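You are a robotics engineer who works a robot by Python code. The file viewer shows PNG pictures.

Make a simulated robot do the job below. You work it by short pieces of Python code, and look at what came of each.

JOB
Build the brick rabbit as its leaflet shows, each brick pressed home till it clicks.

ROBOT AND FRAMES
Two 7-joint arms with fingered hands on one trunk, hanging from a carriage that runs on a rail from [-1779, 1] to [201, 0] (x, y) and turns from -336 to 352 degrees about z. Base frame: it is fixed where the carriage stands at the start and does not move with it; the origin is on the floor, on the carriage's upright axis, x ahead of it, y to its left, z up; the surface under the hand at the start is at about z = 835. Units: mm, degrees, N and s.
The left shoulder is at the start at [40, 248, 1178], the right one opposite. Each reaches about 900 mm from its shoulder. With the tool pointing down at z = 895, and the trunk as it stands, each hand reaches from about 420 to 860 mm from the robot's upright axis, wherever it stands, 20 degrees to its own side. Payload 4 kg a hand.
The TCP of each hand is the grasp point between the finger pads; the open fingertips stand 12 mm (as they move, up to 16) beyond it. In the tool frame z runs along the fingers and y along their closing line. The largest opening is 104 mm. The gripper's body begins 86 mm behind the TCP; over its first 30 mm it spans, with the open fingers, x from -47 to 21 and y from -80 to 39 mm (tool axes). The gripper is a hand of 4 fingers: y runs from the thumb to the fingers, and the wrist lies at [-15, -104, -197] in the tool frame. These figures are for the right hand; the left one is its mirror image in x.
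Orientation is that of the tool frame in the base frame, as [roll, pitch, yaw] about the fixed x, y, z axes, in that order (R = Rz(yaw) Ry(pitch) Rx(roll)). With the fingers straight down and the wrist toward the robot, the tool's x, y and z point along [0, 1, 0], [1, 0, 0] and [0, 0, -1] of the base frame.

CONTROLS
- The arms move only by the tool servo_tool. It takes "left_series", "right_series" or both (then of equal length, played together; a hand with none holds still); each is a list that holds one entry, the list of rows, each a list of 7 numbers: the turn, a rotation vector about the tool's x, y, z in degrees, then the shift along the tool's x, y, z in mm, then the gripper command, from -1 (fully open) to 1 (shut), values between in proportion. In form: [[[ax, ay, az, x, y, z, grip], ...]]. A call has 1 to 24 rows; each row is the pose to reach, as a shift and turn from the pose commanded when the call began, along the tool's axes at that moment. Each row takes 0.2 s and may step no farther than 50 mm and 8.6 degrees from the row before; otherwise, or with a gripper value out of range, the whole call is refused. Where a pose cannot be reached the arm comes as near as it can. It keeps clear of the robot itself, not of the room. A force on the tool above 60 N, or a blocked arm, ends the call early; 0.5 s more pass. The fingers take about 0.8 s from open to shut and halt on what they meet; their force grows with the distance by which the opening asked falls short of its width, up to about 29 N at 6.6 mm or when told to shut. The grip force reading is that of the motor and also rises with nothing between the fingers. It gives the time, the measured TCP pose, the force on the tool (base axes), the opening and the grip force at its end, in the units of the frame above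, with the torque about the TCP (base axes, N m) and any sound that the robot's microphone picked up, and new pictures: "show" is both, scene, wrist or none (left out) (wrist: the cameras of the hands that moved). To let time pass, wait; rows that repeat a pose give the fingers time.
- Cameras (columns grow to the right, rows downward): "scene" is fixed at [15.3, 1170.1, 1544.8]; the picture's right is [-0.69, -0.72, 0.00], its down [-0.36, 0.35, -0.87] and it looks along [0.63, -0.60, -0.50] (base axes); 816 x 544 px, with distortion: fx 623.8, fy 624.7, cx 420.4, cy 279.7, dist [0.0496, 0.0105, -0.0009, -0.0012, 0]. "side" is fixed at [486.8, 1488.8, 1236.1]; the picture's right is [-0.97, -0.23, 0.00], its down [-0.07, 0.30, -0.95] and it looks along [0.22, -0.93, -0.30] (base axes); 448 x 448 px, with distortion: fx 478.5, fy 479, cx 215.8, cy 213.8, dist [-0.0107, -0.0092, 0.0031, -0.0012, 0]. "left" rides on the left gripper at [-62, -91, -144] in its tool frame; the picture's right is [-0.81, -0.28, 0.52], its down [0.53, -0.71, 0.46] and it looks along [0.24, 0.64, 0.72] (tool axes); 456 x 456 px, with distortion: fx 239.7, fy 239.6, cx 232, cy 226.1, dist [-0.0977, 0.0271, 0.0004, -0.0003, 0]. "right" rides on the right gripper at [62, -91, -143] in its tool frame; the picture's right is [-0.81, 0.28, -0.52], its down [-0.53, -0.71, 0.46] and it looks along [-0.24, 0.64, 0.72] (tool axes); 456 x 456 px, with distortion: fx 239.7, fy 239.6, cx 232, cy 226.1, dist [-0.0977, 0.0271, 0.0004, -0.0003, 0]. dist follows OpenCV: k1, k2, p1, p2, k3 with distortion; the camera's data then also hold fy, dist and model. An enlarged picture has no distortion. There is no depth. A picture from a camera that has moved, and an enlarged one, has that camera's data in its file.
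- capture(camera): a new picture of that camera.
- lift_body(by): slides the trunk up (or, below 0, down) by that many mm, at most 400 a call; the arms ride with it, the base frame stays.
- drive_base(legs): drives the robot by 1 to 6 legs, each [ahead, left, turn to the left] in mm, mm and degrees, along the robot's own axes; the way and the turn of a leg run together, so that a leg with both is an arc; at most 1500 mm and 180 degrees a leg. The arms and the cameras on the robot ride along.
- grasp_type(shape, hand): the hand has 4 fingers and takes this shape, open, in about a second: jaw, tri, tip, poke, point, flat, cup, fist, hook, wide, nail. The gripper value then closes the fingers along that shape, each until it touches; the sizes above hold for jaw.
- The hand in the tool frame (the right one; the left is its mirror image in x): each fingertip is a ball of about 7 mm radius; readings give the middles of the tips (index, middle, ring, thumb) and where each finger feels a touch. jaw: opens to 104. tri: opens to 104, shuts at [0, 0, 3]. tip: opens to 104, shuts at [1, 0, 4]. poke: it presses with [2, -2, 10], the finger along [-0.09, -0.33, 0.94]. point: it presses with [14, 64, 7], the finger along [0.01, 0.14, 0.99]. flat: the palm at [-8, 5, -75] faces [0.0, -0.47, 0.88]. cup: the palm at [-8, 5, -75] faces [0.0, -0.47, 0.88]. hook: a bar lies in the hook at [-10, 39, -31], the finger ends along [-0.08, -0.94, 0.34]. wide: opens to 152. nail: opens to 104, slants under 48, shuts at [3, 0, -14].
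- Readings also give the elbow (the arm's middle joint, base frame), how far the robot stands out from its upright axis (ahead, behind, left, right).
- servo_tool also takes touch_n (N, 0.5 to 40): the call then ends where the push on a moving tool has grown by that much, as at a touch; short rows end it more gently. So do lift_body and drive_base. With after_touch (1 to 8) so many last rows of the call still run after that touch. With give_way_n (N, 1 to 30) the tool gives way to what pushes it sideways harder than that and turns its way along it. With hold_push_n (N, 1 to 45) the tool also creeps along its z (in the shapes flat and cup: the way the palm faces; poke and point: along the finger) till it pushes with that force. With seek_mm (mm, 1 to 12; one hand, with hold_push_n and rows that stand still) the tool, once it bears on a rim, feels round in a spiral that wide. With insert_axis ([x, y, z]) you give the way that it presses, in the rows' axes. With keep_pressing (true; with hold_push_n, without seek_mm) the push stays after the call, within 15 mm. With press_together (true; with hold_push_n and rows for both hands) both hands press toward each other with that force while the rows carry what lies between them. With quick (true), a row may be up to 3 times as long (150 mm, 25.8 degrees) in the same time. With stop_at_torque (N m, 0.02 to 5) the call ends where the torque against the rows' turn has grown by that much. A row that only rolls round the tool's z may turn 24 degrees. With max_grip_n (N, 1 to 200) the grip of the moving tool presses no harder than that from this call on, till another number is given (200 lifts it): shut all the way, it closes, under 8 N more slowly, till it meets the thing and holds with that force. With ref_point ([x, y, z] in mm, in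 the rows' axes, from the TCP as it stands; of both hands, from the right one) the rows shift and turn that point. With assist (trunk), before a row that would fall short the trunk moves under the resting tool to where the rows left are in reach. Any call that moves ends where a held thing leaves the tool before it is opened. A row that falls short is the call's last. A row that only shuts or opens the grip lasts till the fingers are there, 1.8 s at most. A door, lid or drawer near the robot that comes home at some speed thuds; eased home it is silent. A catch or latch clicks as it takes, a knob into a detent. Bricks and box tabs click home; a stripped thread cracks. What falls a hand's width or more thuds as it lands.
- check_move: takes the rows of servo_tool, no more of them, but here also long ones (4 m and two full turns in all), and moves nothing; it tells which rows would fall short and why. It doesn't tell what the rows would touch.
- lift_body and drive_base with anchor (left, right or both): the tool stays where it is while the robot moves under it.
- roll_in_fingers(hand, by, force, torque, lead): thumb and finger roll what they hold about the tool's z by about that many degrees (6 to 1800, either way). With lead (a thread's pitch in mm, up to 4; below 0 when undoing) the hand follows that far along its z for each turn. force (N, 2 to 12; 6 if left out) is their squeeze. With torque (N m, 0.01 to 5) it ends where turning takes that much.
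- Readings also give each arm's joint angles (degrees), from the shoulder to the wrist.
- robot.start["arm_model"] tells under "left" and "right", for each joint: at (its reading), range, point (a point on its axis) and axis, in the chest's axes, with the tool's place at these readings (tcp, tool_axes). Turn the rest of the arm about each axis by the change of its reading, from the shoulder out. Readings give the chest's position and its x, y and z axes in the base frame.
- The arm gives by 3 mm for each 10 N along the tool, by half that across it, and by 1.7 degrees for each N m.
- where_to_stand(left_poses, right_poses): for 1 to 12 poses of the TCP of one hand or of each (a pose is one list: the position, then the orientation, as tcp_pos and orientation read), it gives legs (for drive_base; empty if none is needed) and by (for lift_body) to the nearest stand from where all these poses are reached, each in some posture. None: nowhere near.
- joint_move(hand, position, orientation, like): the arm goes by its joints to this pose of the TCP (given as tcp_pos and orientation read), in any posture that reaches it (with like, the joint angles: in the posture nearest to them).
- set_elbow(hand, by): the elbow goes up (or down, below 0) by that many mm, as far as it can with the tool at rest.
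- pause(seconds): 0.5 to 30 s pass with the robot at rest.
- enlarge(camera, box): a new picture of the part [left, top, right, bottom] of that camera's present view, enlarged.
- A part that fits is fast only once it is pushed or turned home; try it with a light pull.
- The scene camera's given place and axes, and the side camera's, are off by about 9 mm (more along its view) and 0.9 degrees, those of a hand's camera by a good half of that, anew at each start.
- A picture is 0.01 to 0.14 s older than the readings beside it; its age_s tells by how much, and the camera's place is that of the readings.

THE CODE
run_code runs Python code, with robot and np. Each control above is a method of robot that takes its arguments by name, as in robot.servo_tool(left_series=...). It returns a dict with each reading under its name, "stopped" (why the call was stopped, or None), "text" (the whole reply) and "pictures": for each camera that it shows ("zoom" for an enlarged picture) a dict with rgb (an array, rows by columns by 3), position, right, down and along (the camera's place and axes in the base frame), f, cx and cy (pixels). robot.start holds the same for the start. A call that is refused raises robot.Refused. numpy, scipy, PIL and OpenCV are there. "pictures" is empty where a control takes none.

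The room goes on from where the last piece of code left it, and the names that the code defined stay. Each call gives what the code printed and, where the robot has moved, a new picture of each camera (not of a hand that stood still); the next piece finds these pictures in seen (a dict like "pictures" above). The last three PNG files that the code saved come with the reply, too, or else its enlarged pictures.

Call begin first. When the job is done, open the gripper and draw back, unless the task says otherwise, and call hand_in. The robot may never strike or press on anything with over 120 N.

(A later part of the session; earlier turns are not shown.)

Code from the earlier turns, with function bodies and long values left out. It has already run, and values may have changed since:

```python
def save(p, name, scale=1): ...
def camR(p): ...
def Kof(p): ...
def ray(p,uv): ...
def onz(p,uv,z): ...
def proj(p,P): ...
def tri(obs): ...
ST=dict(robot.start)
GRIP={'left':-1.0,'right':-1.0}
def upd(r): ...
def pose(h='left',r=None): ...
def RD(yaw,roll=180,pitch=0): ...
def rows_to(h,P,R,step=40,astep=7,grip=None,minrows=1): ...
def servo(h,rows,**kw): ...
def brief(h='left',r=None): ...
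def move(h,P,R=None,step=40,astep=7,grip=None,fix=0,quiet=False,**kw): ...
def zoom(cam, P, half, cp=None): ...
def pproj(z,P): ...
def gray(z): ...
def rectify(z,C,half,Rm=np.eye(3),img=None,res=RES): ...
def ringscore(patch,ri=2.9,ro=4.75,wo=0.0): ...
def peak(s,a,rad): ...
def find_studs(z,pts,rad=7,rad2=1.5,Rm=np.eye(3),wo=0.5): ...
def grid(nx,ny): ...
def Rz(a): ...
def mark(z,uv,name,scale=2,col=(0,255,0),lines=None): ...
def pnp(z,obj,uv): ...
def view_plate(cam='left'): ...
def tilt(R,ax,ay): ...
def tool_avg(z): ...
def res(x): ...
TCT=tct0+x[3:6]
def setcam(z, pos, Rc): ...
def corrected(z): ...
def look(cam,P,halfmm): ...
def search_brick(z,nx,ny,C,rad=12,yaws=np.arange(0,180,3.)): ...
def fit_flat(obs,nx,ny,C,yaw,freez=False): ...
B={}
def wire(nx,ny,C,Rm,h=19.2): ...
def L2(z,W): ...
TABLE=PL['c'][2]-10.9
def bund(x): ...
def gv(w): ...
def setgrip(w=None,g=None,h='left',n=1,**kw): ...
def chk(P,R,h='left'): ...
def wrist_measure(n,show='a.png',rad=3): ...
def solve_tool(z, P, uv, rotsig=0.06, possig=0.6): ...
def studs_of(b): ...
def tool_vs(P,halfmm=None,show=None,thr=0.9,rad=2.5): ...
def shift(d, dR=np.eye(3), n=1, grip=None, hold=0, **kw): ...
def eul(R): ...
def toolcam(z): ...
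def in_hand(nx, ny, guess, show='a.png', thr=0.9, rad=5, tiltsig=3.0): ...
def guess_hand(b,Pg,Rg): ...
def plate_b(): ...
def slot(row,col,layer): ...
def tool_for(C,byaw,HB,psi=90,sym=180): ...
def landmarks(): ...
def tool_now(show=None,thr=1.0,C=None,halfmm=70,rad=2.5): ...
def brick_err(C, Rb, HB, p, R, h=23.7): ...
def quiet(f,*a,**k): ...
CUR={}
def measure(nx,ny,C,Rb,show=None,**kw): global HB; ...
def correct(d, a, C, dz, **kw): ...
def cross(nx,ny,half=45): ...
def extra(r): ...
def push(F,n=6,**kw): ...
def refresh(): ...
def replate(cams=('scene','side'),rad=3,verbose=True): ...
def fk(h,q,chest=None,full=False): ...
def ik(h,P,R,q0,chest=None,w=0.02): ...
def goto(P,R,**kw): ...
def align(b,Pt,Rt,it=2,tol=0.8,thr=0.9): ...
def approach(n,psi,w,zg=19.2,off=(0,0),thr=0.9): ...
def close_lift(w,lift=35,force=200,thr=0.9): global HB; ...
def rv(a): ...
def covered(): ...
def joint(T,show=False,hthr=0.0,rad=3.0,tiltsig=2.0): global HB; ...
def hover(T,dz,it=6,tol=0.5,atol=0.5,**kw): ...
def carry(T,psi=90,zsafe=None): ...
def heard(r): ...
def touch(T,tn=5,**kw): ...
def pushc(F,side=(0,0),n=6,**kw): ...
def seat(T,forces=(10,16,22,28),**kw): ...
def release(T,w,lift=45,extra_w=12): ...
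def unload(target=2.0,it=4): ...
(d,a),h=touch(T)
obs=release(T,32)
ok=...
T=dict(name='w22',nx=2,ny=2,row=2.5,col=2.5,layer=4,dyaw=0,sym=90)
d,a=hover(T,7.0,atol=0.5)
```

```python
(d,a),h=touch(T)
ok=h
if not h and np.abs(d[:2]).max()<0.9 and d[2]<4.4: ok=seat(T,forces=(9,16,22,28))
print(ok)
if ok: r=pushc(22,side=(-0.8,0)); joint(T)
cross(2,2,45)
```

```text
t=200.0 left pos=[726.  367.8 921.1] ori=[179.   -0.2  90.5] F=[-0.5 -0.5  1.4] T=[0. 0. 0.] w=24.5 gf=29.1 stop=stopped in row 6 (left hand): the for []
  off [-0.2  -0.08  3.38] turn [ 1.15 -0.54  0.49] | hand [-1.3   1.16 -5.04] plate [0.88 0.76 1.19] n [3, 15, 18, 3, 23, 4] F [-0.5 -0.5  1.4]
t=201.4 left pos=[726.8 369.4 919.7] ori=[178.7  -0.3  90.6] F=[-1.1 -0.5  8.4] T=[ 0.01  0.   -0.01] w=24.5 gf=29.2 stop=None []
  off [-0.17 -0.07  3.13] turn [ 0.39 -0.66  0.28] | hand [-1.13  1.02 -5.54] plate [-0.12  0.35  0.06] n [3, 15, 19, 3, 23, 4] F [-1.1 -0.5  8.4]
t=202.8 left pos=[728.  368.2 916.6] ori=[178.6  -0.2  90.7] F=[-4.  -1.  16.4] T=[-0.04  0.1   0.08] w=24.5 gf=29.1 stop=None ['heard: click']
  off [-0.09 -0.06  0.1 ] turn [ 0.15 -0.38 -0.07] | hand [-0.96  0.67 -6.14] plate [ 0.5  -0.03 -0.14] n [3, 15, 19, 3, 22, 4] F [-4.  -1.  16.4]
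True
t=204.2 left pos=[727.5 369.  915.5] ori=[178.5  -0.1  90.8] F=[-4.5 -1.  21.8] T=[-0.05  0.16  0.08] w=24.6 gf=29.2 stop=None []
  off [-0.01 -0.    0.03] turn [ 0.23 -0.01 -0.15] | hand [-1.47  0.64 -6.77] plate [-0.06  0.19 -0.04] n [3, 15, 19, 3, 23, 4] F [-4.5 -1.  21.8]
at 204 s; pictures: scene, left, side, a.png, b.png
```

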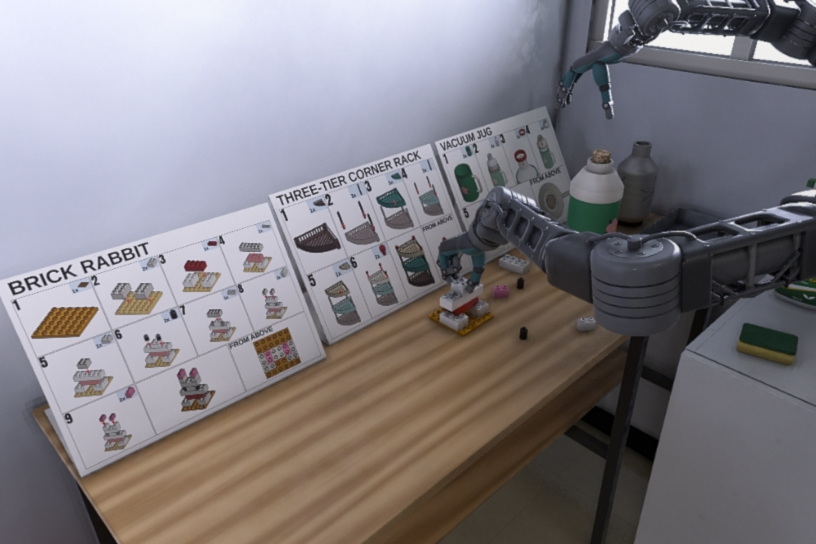

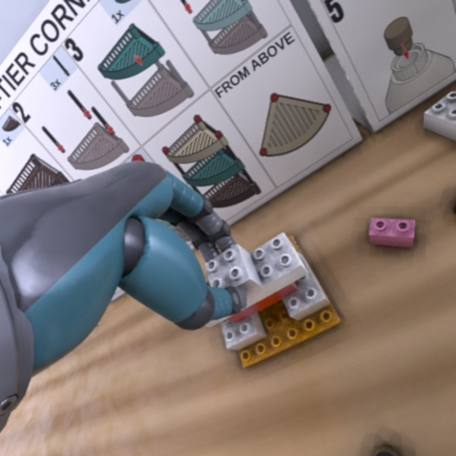

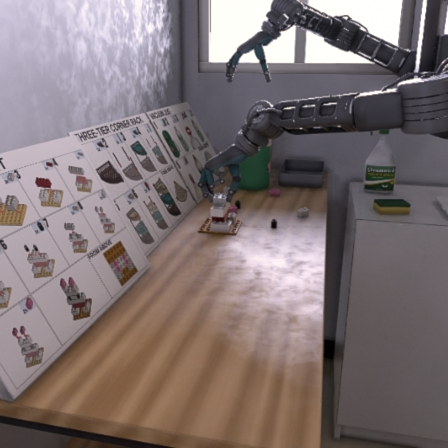

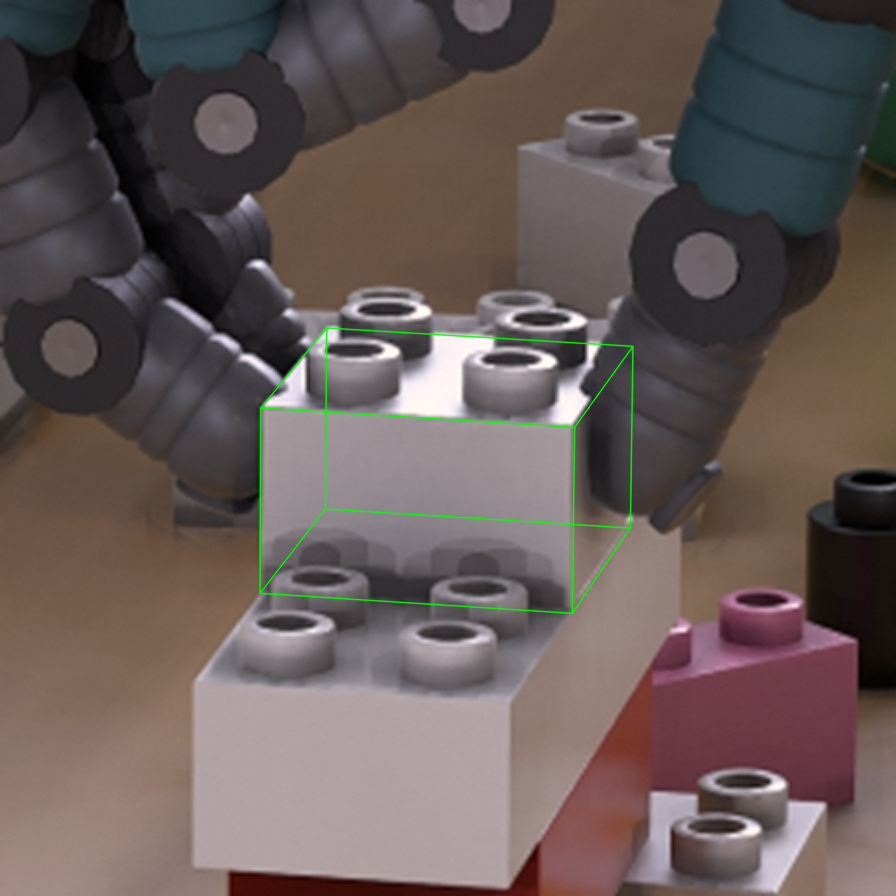

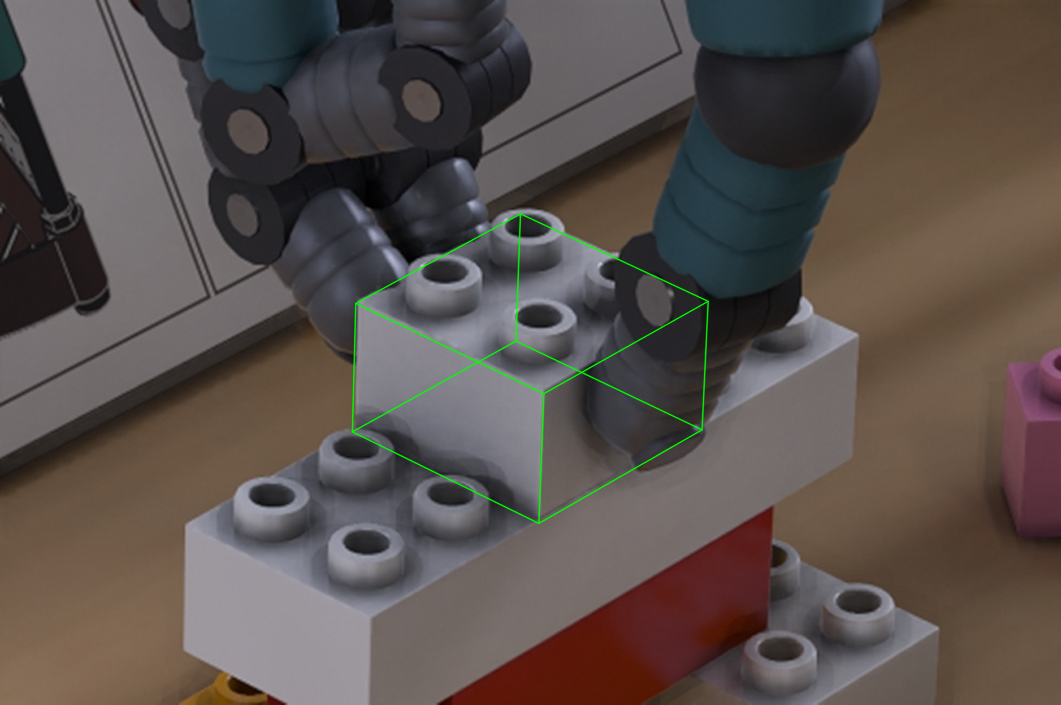

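```python
obs=release(T,32)
goto([650,350,985],RD(90),step=20)
r=upd(robot.grasp_type(shape='tip',hand='left')); GRIP['left']=-1.0; print(r['left_fingertips'],r['left_gripper_width'])
for w in (40,28,16):
    r=setgrip(w); print(w,r['left_gripper_width'],r['left_fingertips'])
p,_=pose()
save(look('side',p+[0,0,20],60),'a.png',2); save(look('scene',p+[0,0,20],50),'b.png',1); save(look('left',p,50),'c.png',2)
```

```text
unload [-0.33  0.63 10.29] []
  unload [1.17 0.49 5.17] []
  unload [ 0.13 -0.05  3.57] []
t=208.7 left pos=[725.8 368.7 914.7] ori=[179.1  -0.2  90.7] F=[ 0.6  0.4 -0.2] T=[-0.04  0.01  0.  ] w=44.8 gf=0.1 stop=None []
t=211.0 left pos=[725.5 368.5 960.6] ori=[179.1  -0.2  90.7] F=[-0.1 -0.1  0.4] T=[ 0.   -0.01  0.01] w=44.7 gf=0.0 stop=None []
plate moved [-2.29 -0.44 -0.59] now [726.88 368.19 845.8 ] 0.67 n [24, 28] med 0.076
    w23a image residual mm (right, down) [array([0.05, 0.08]), array([-0.08, -0.18])]
    w23b image residual mm (right, down) [array([0.06, 0.07]), array([-0.08, -0.05])]
    w26 image residual mm (right, down) [array([0.06, 0.14]), array([ 0.04, -0.01])]
    w22 image residual mm (right, down) [array([-0.02,  0.19]), array([-0.05,  0.03])]
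[[-0.3, 57.4, 2.0], [9.2, -4.2, -43.2], [25.3, -6.4, -56.2], [-0.1, -58.4, 2.1]] 91.7
40 35.6 [[-1.4, 21.0, 2.6], [9.1, -4.0, -47.2], [25.3, -6.4, -56.2], [-1.5, -23.3, 2.0]]
28 25.8 [[0.3, 21.1, 4.4], [8.3, -2.9, -47.6], [25.0, -6.3, -54.3], [0.1, -21.7, 2.8]]
16 16.8 [[-0.4, 14.7, 3.9], [8.3, -2.9, -47.6], [24.6, -7.3, -55.6], [-0.1, -14.4, 2.1]]
at 217 s; pictures: scene, left, side, a.png, b.png, c.png
```

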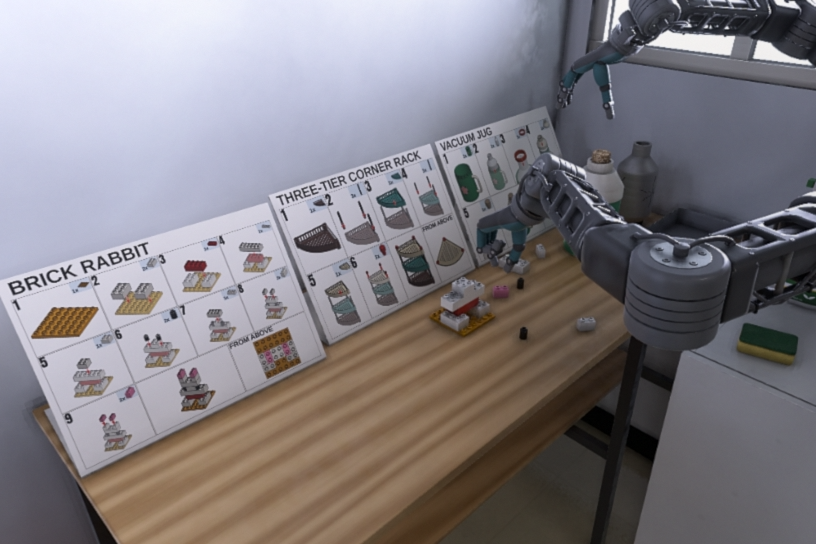

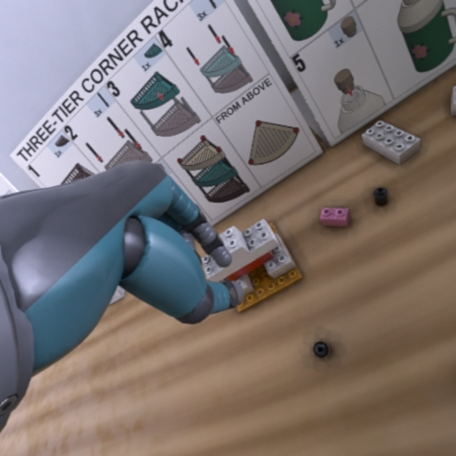

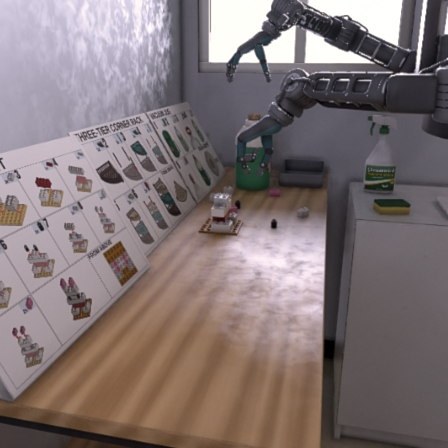

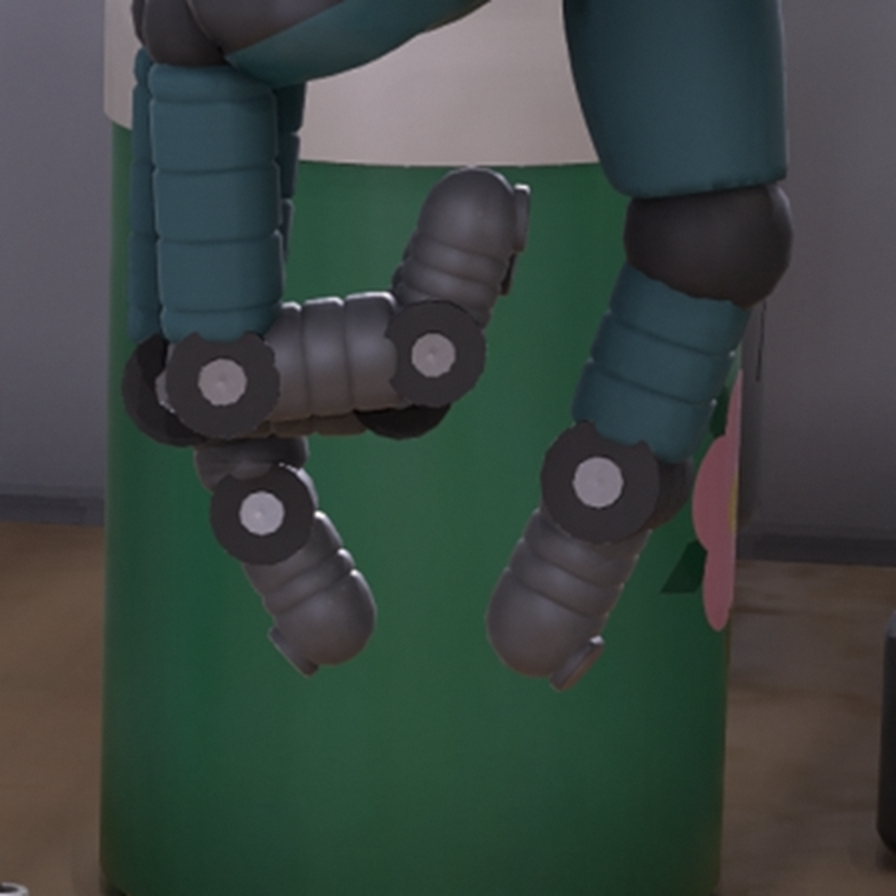

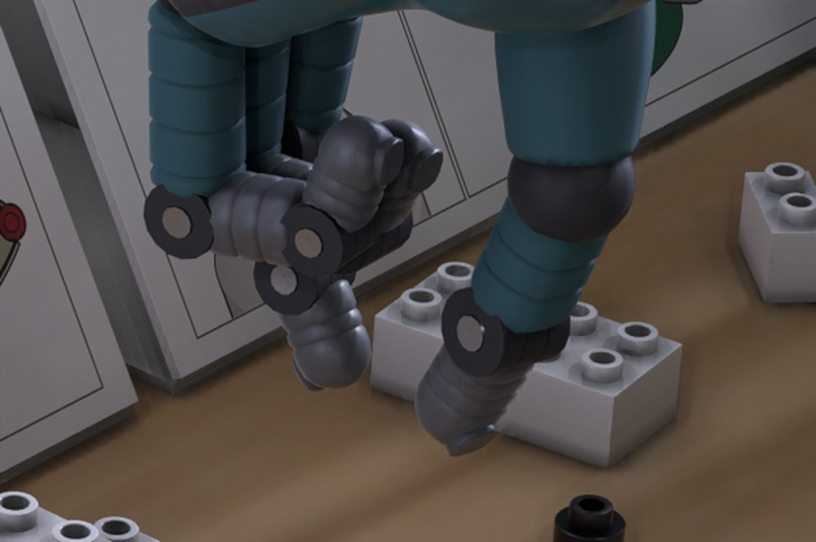

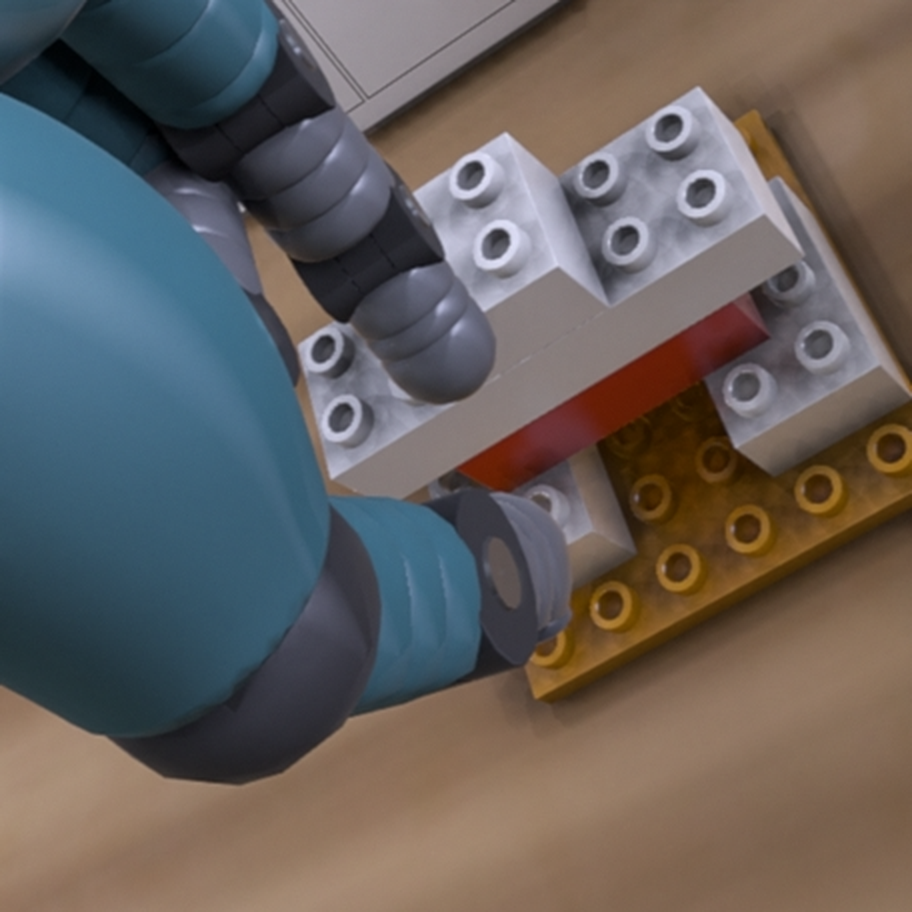

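```python
approach('ka',97,30,thr=0.5)
b=B['ka']
save(look('side',b['c']-[0,0,8],36),'a.png',2); save(look('scene',b['c']-[0,0,8],36),'b.png',1); save(look('left',b['c'],25),'c.png',2); print(ST['left_fingertips'])
```

```text
align err [-2.37 -0.76 -0.06] [-0.4  -0.04  0.2 ] n 1 e 0.00
  align err [-0.57  0.29  0.68] [ 0.32 -0.    0.26] n 1 e 0.00
t=221.7 left pos=[597.7 333.7 855.5] ori=[-179.9    0.3   96.8] F=[-0.3  0.4  0.4] T=[-0.02 -0.03  0.02] w=31.0 gf=0.1 stop=None
  align err [-0.58  1.48 -1.18] [0.31 0.   0.23] n 1 e 0.00
  align err [ 0.93  0.26 -0.66] [-0.03  0.44 -0.27] n 1 e 0.00
joints [68.7, 79.4, -93.4, 124.2, 35.2, -55.1, 72.1] [244.4, 564.0, 1165.0]
[[-0.8, 22.5, 3.7], [8.3, -2.9, -47.6], [24.6, -7.3, -55.6], [0.4, -22.6, 2.9]]
at 222 s; pictures: scene, left, side, a.png, b.png, c.png
```

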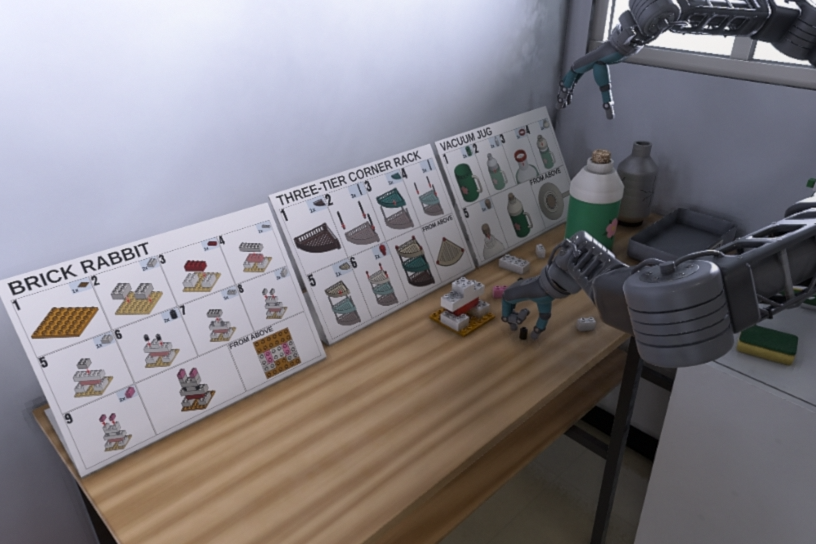

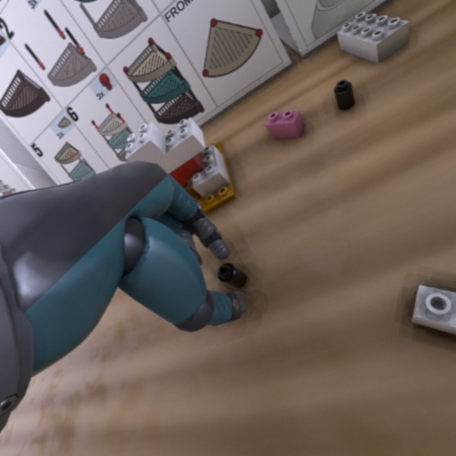

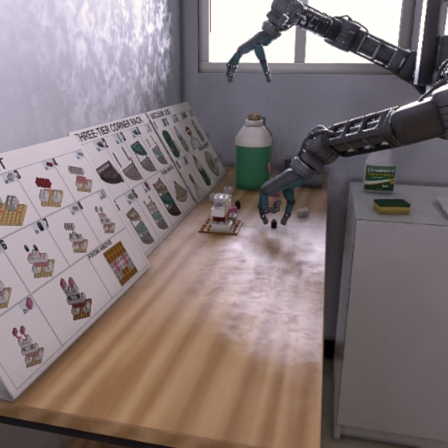

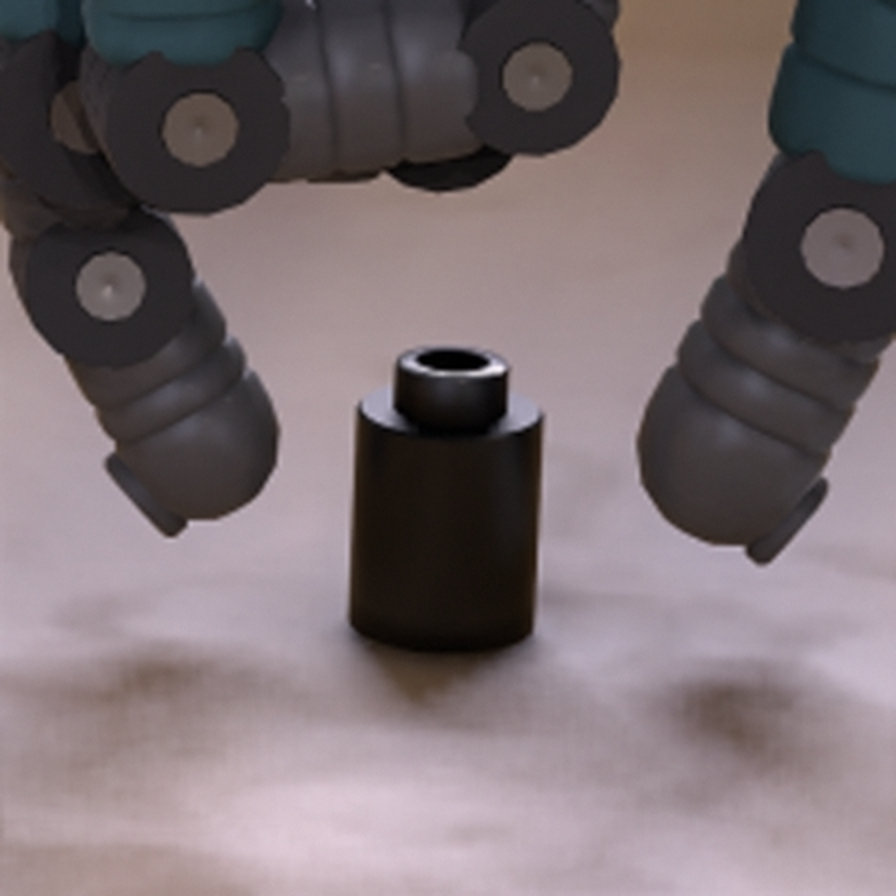

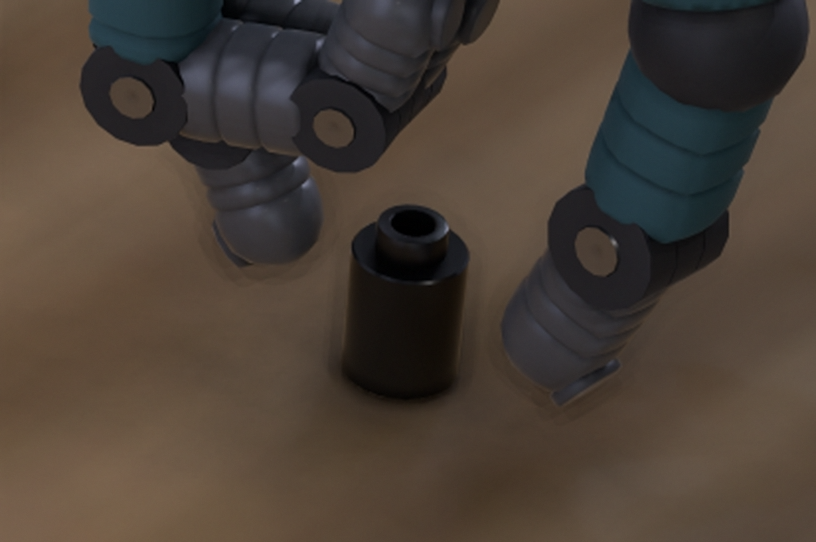

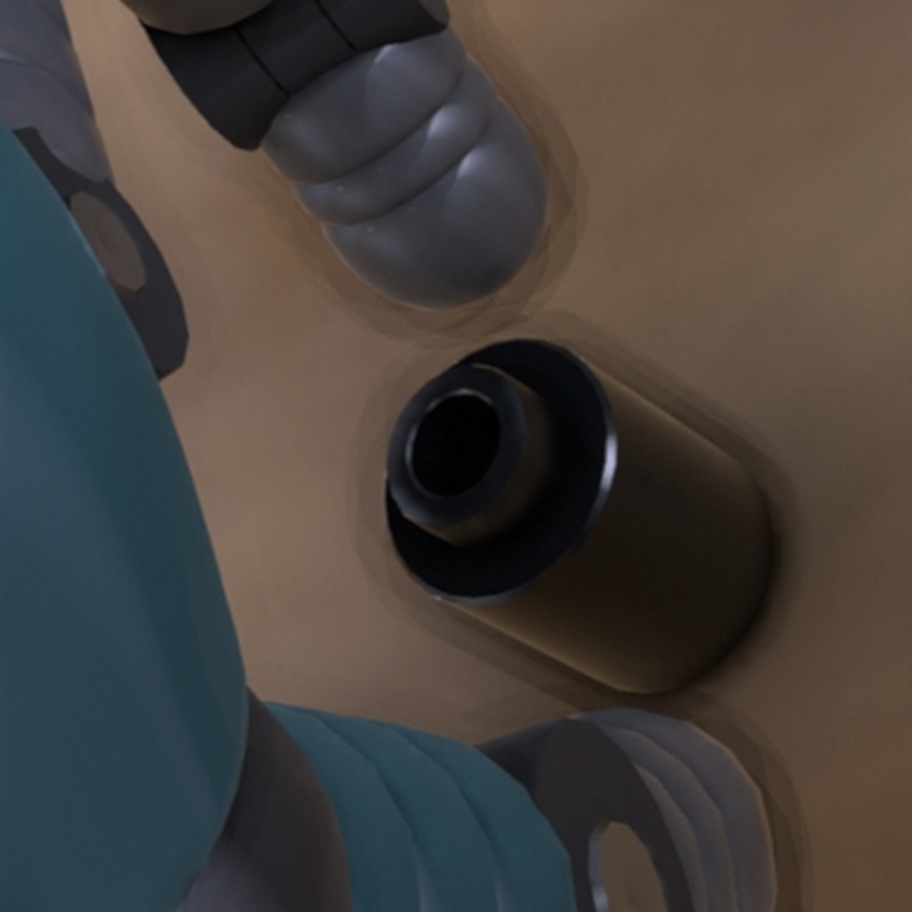

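```python
z1=look('side',b['c']-[0,0,8],36); z2=look('scene',b['c']-[0,0,8],36)
Ti=tri([(z1,np.array([203,440])/2-.25),(z2,[268,212])]); Tt=tri([(z1,np.array([730,455])/2-.25),(z2,[560,332])])
p,R=CUR['Pg'],CUR['Rg']
print('index',Ti,R.T@(Ti-p),'thumb',Tt,R.T@(Tt-p),'eye',b['c'],R.T@(b['c']-p), 'table',TABLE)
def circ(z,C,r):
    v=C-z['position']; v/=np.linalg.norm(v); u=np.cross(v,[0,0,1]); u/=np.linalg.norm(u); w=np.cross(v,u)
    t=np.linspace(0,2*np.pi,37); P=C+r*(np.cos(t)[:,None]*u+np.sin(t)[:,None]*w); return list(zip(P[:-1],P[1:]))
def cylwire(c,Rm,r=7.9):
    t=np.linspace(0,2*np.pi,37); out=[]
    for zz,rr in((0,4.75),(-4.5,r),(-23.7,r)):
        P=np.c_[rr*np.cos(t),rr*np.sin(t),np.full(37,zz)]@Rm.T+c; out+=list(zip(P[:-1],P[1:]))
    return out
for z,nm,s in((z1,'a.png',2),(z2,'b.png',1.3)):
    mark(z,[],nm,s,lines=L2(z,circ(z,Ti,6.6)+circ(z,Tt,7.5)+cylwire(b['c'],np.eye(3))))
```

```text
index [617.71 338.24 851.61] [ 1.69 21.58  3.31] thumb [574.2  332.19 851.45] [  1.19 -22.35   3.14] eye [597.42 334.1  858.6 ] [ 0.14  0.99 -3.83] table 834.8988580644972
at 222 s; pictures: a.png, b.png
```

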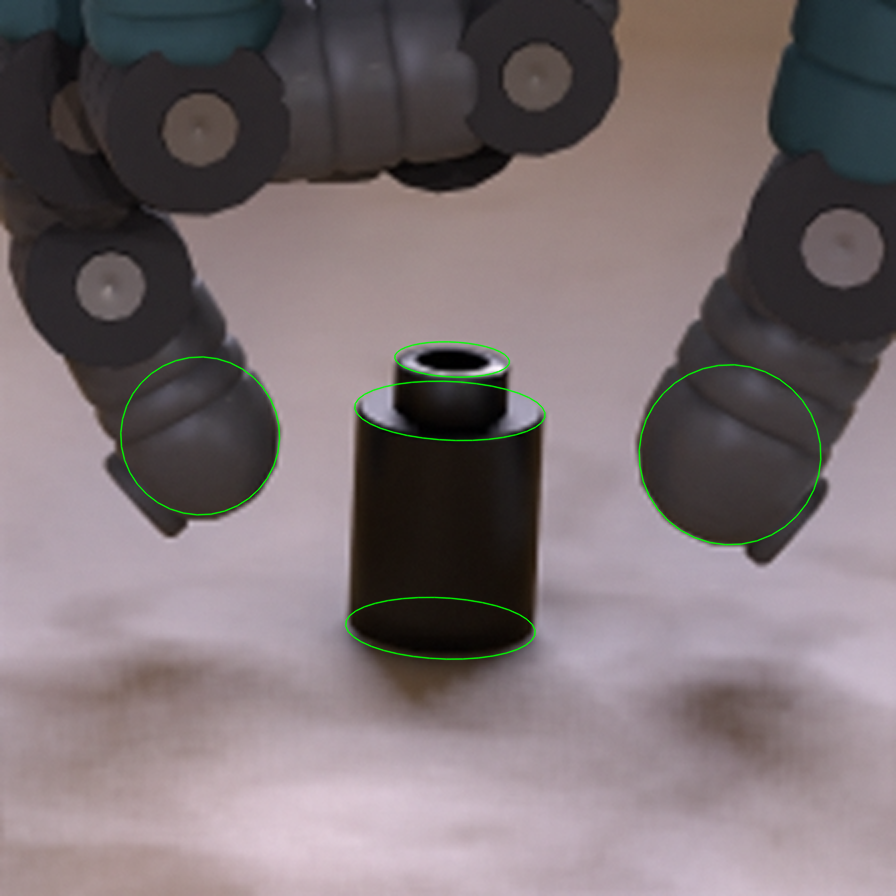

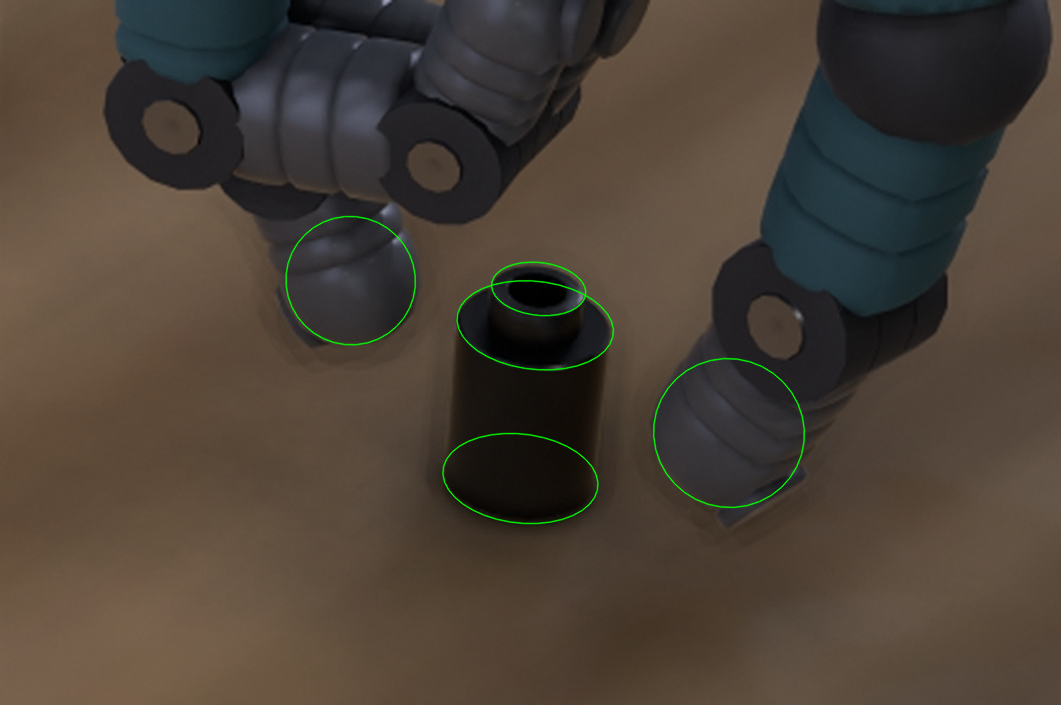

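```python
z3=look('left',b['c'],25); zt=toolcam(z3); v=ray(zt,[np.array([437,197])/2-.25])[0]; print('index by wrist cam',TCT+v*(3.3-TCT[2])/v[2])
Rg=RD(97); Pg=np.r_[b['c'][:2],TABLE+18.6]+Rg@[-0.8,0.3,0]
for i in range(4):
    p,R,e,k=tool_vs(studs_of(b),thr=0.5); d=Pg-p; print(R.T@d)
    if np.abs(d).max()<0.5: break
    shift(d*0.6,hold=1)
CUR.update(Pg=p,Rg=R)
servo('left',[[0,0,0,0,0,0,gv(x)] for x in (27,24,21,19,17,15,13)],max_grip_n=15); print(brief())
r=setgrip(g=1.0); print(brief(),ST.get('left_touch'),ST['left_fingertips'])
r=shift([0,0,30],n=5,hold=1); print(brief(),heard(r))
HB=guess_hand(b,CUR['Pg'],CUR['Rg']); p,R=pose(); c=p+R@HB[0]
for cam,nm,s,hh in(('side','a.png',2,36),('scene','b.png',1.3,36),('left','c.png',2,25)):
    z=look(cam,c-[0,0,8],hh); mark(z,[],nm,s,lines=L2(z,cylwire(c,R@HB[1])))
```

```text
index by wrist cam [ 0.05 21.87  3.3 ]
[-0.66  1.25  1.26]
[-1.15  1.16 -0.26]
[-0.83 -0.29 -0.31]
[-0.47  0.2  -0.43]
t=226.4 left pos=[597.7 334.5 853.4] ori=[179.5   0.   97.3] F=[-0.8  0.1 -0.4] T=[ 0.02 -0.02 -0.01] w=14.5 gf=9.3 stop=None
t=226.9 left pos=[597.8 334.5 853.5] ori=[179.5   0.   97.3] F=[ 0.3 -0.4 -0.1] T=[ 0.03 -0.02  0.01] w=14.2 gf=15.2 stop=None [[0.1, 7.5, 3.1], None, None, [0.7, -7.6, 2.0]] [[-0.8, 10.4, 2.9], [8.1, -3.0, -59.0], [25.5, -5.1, -65.0], [0.7, -13.3, 2.7]]
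t=228.4 left pos=[598.5 332.7 883.6] ori=[-180.    -0.4   97.3] F=[-0.3 -0.3 -0.3] T=[0.02 0.06 0.  ] w=14.1 gf=14.8 stop=None []
at 228 s; pictures: scene, left, side, a.png, b.png, c.png
```

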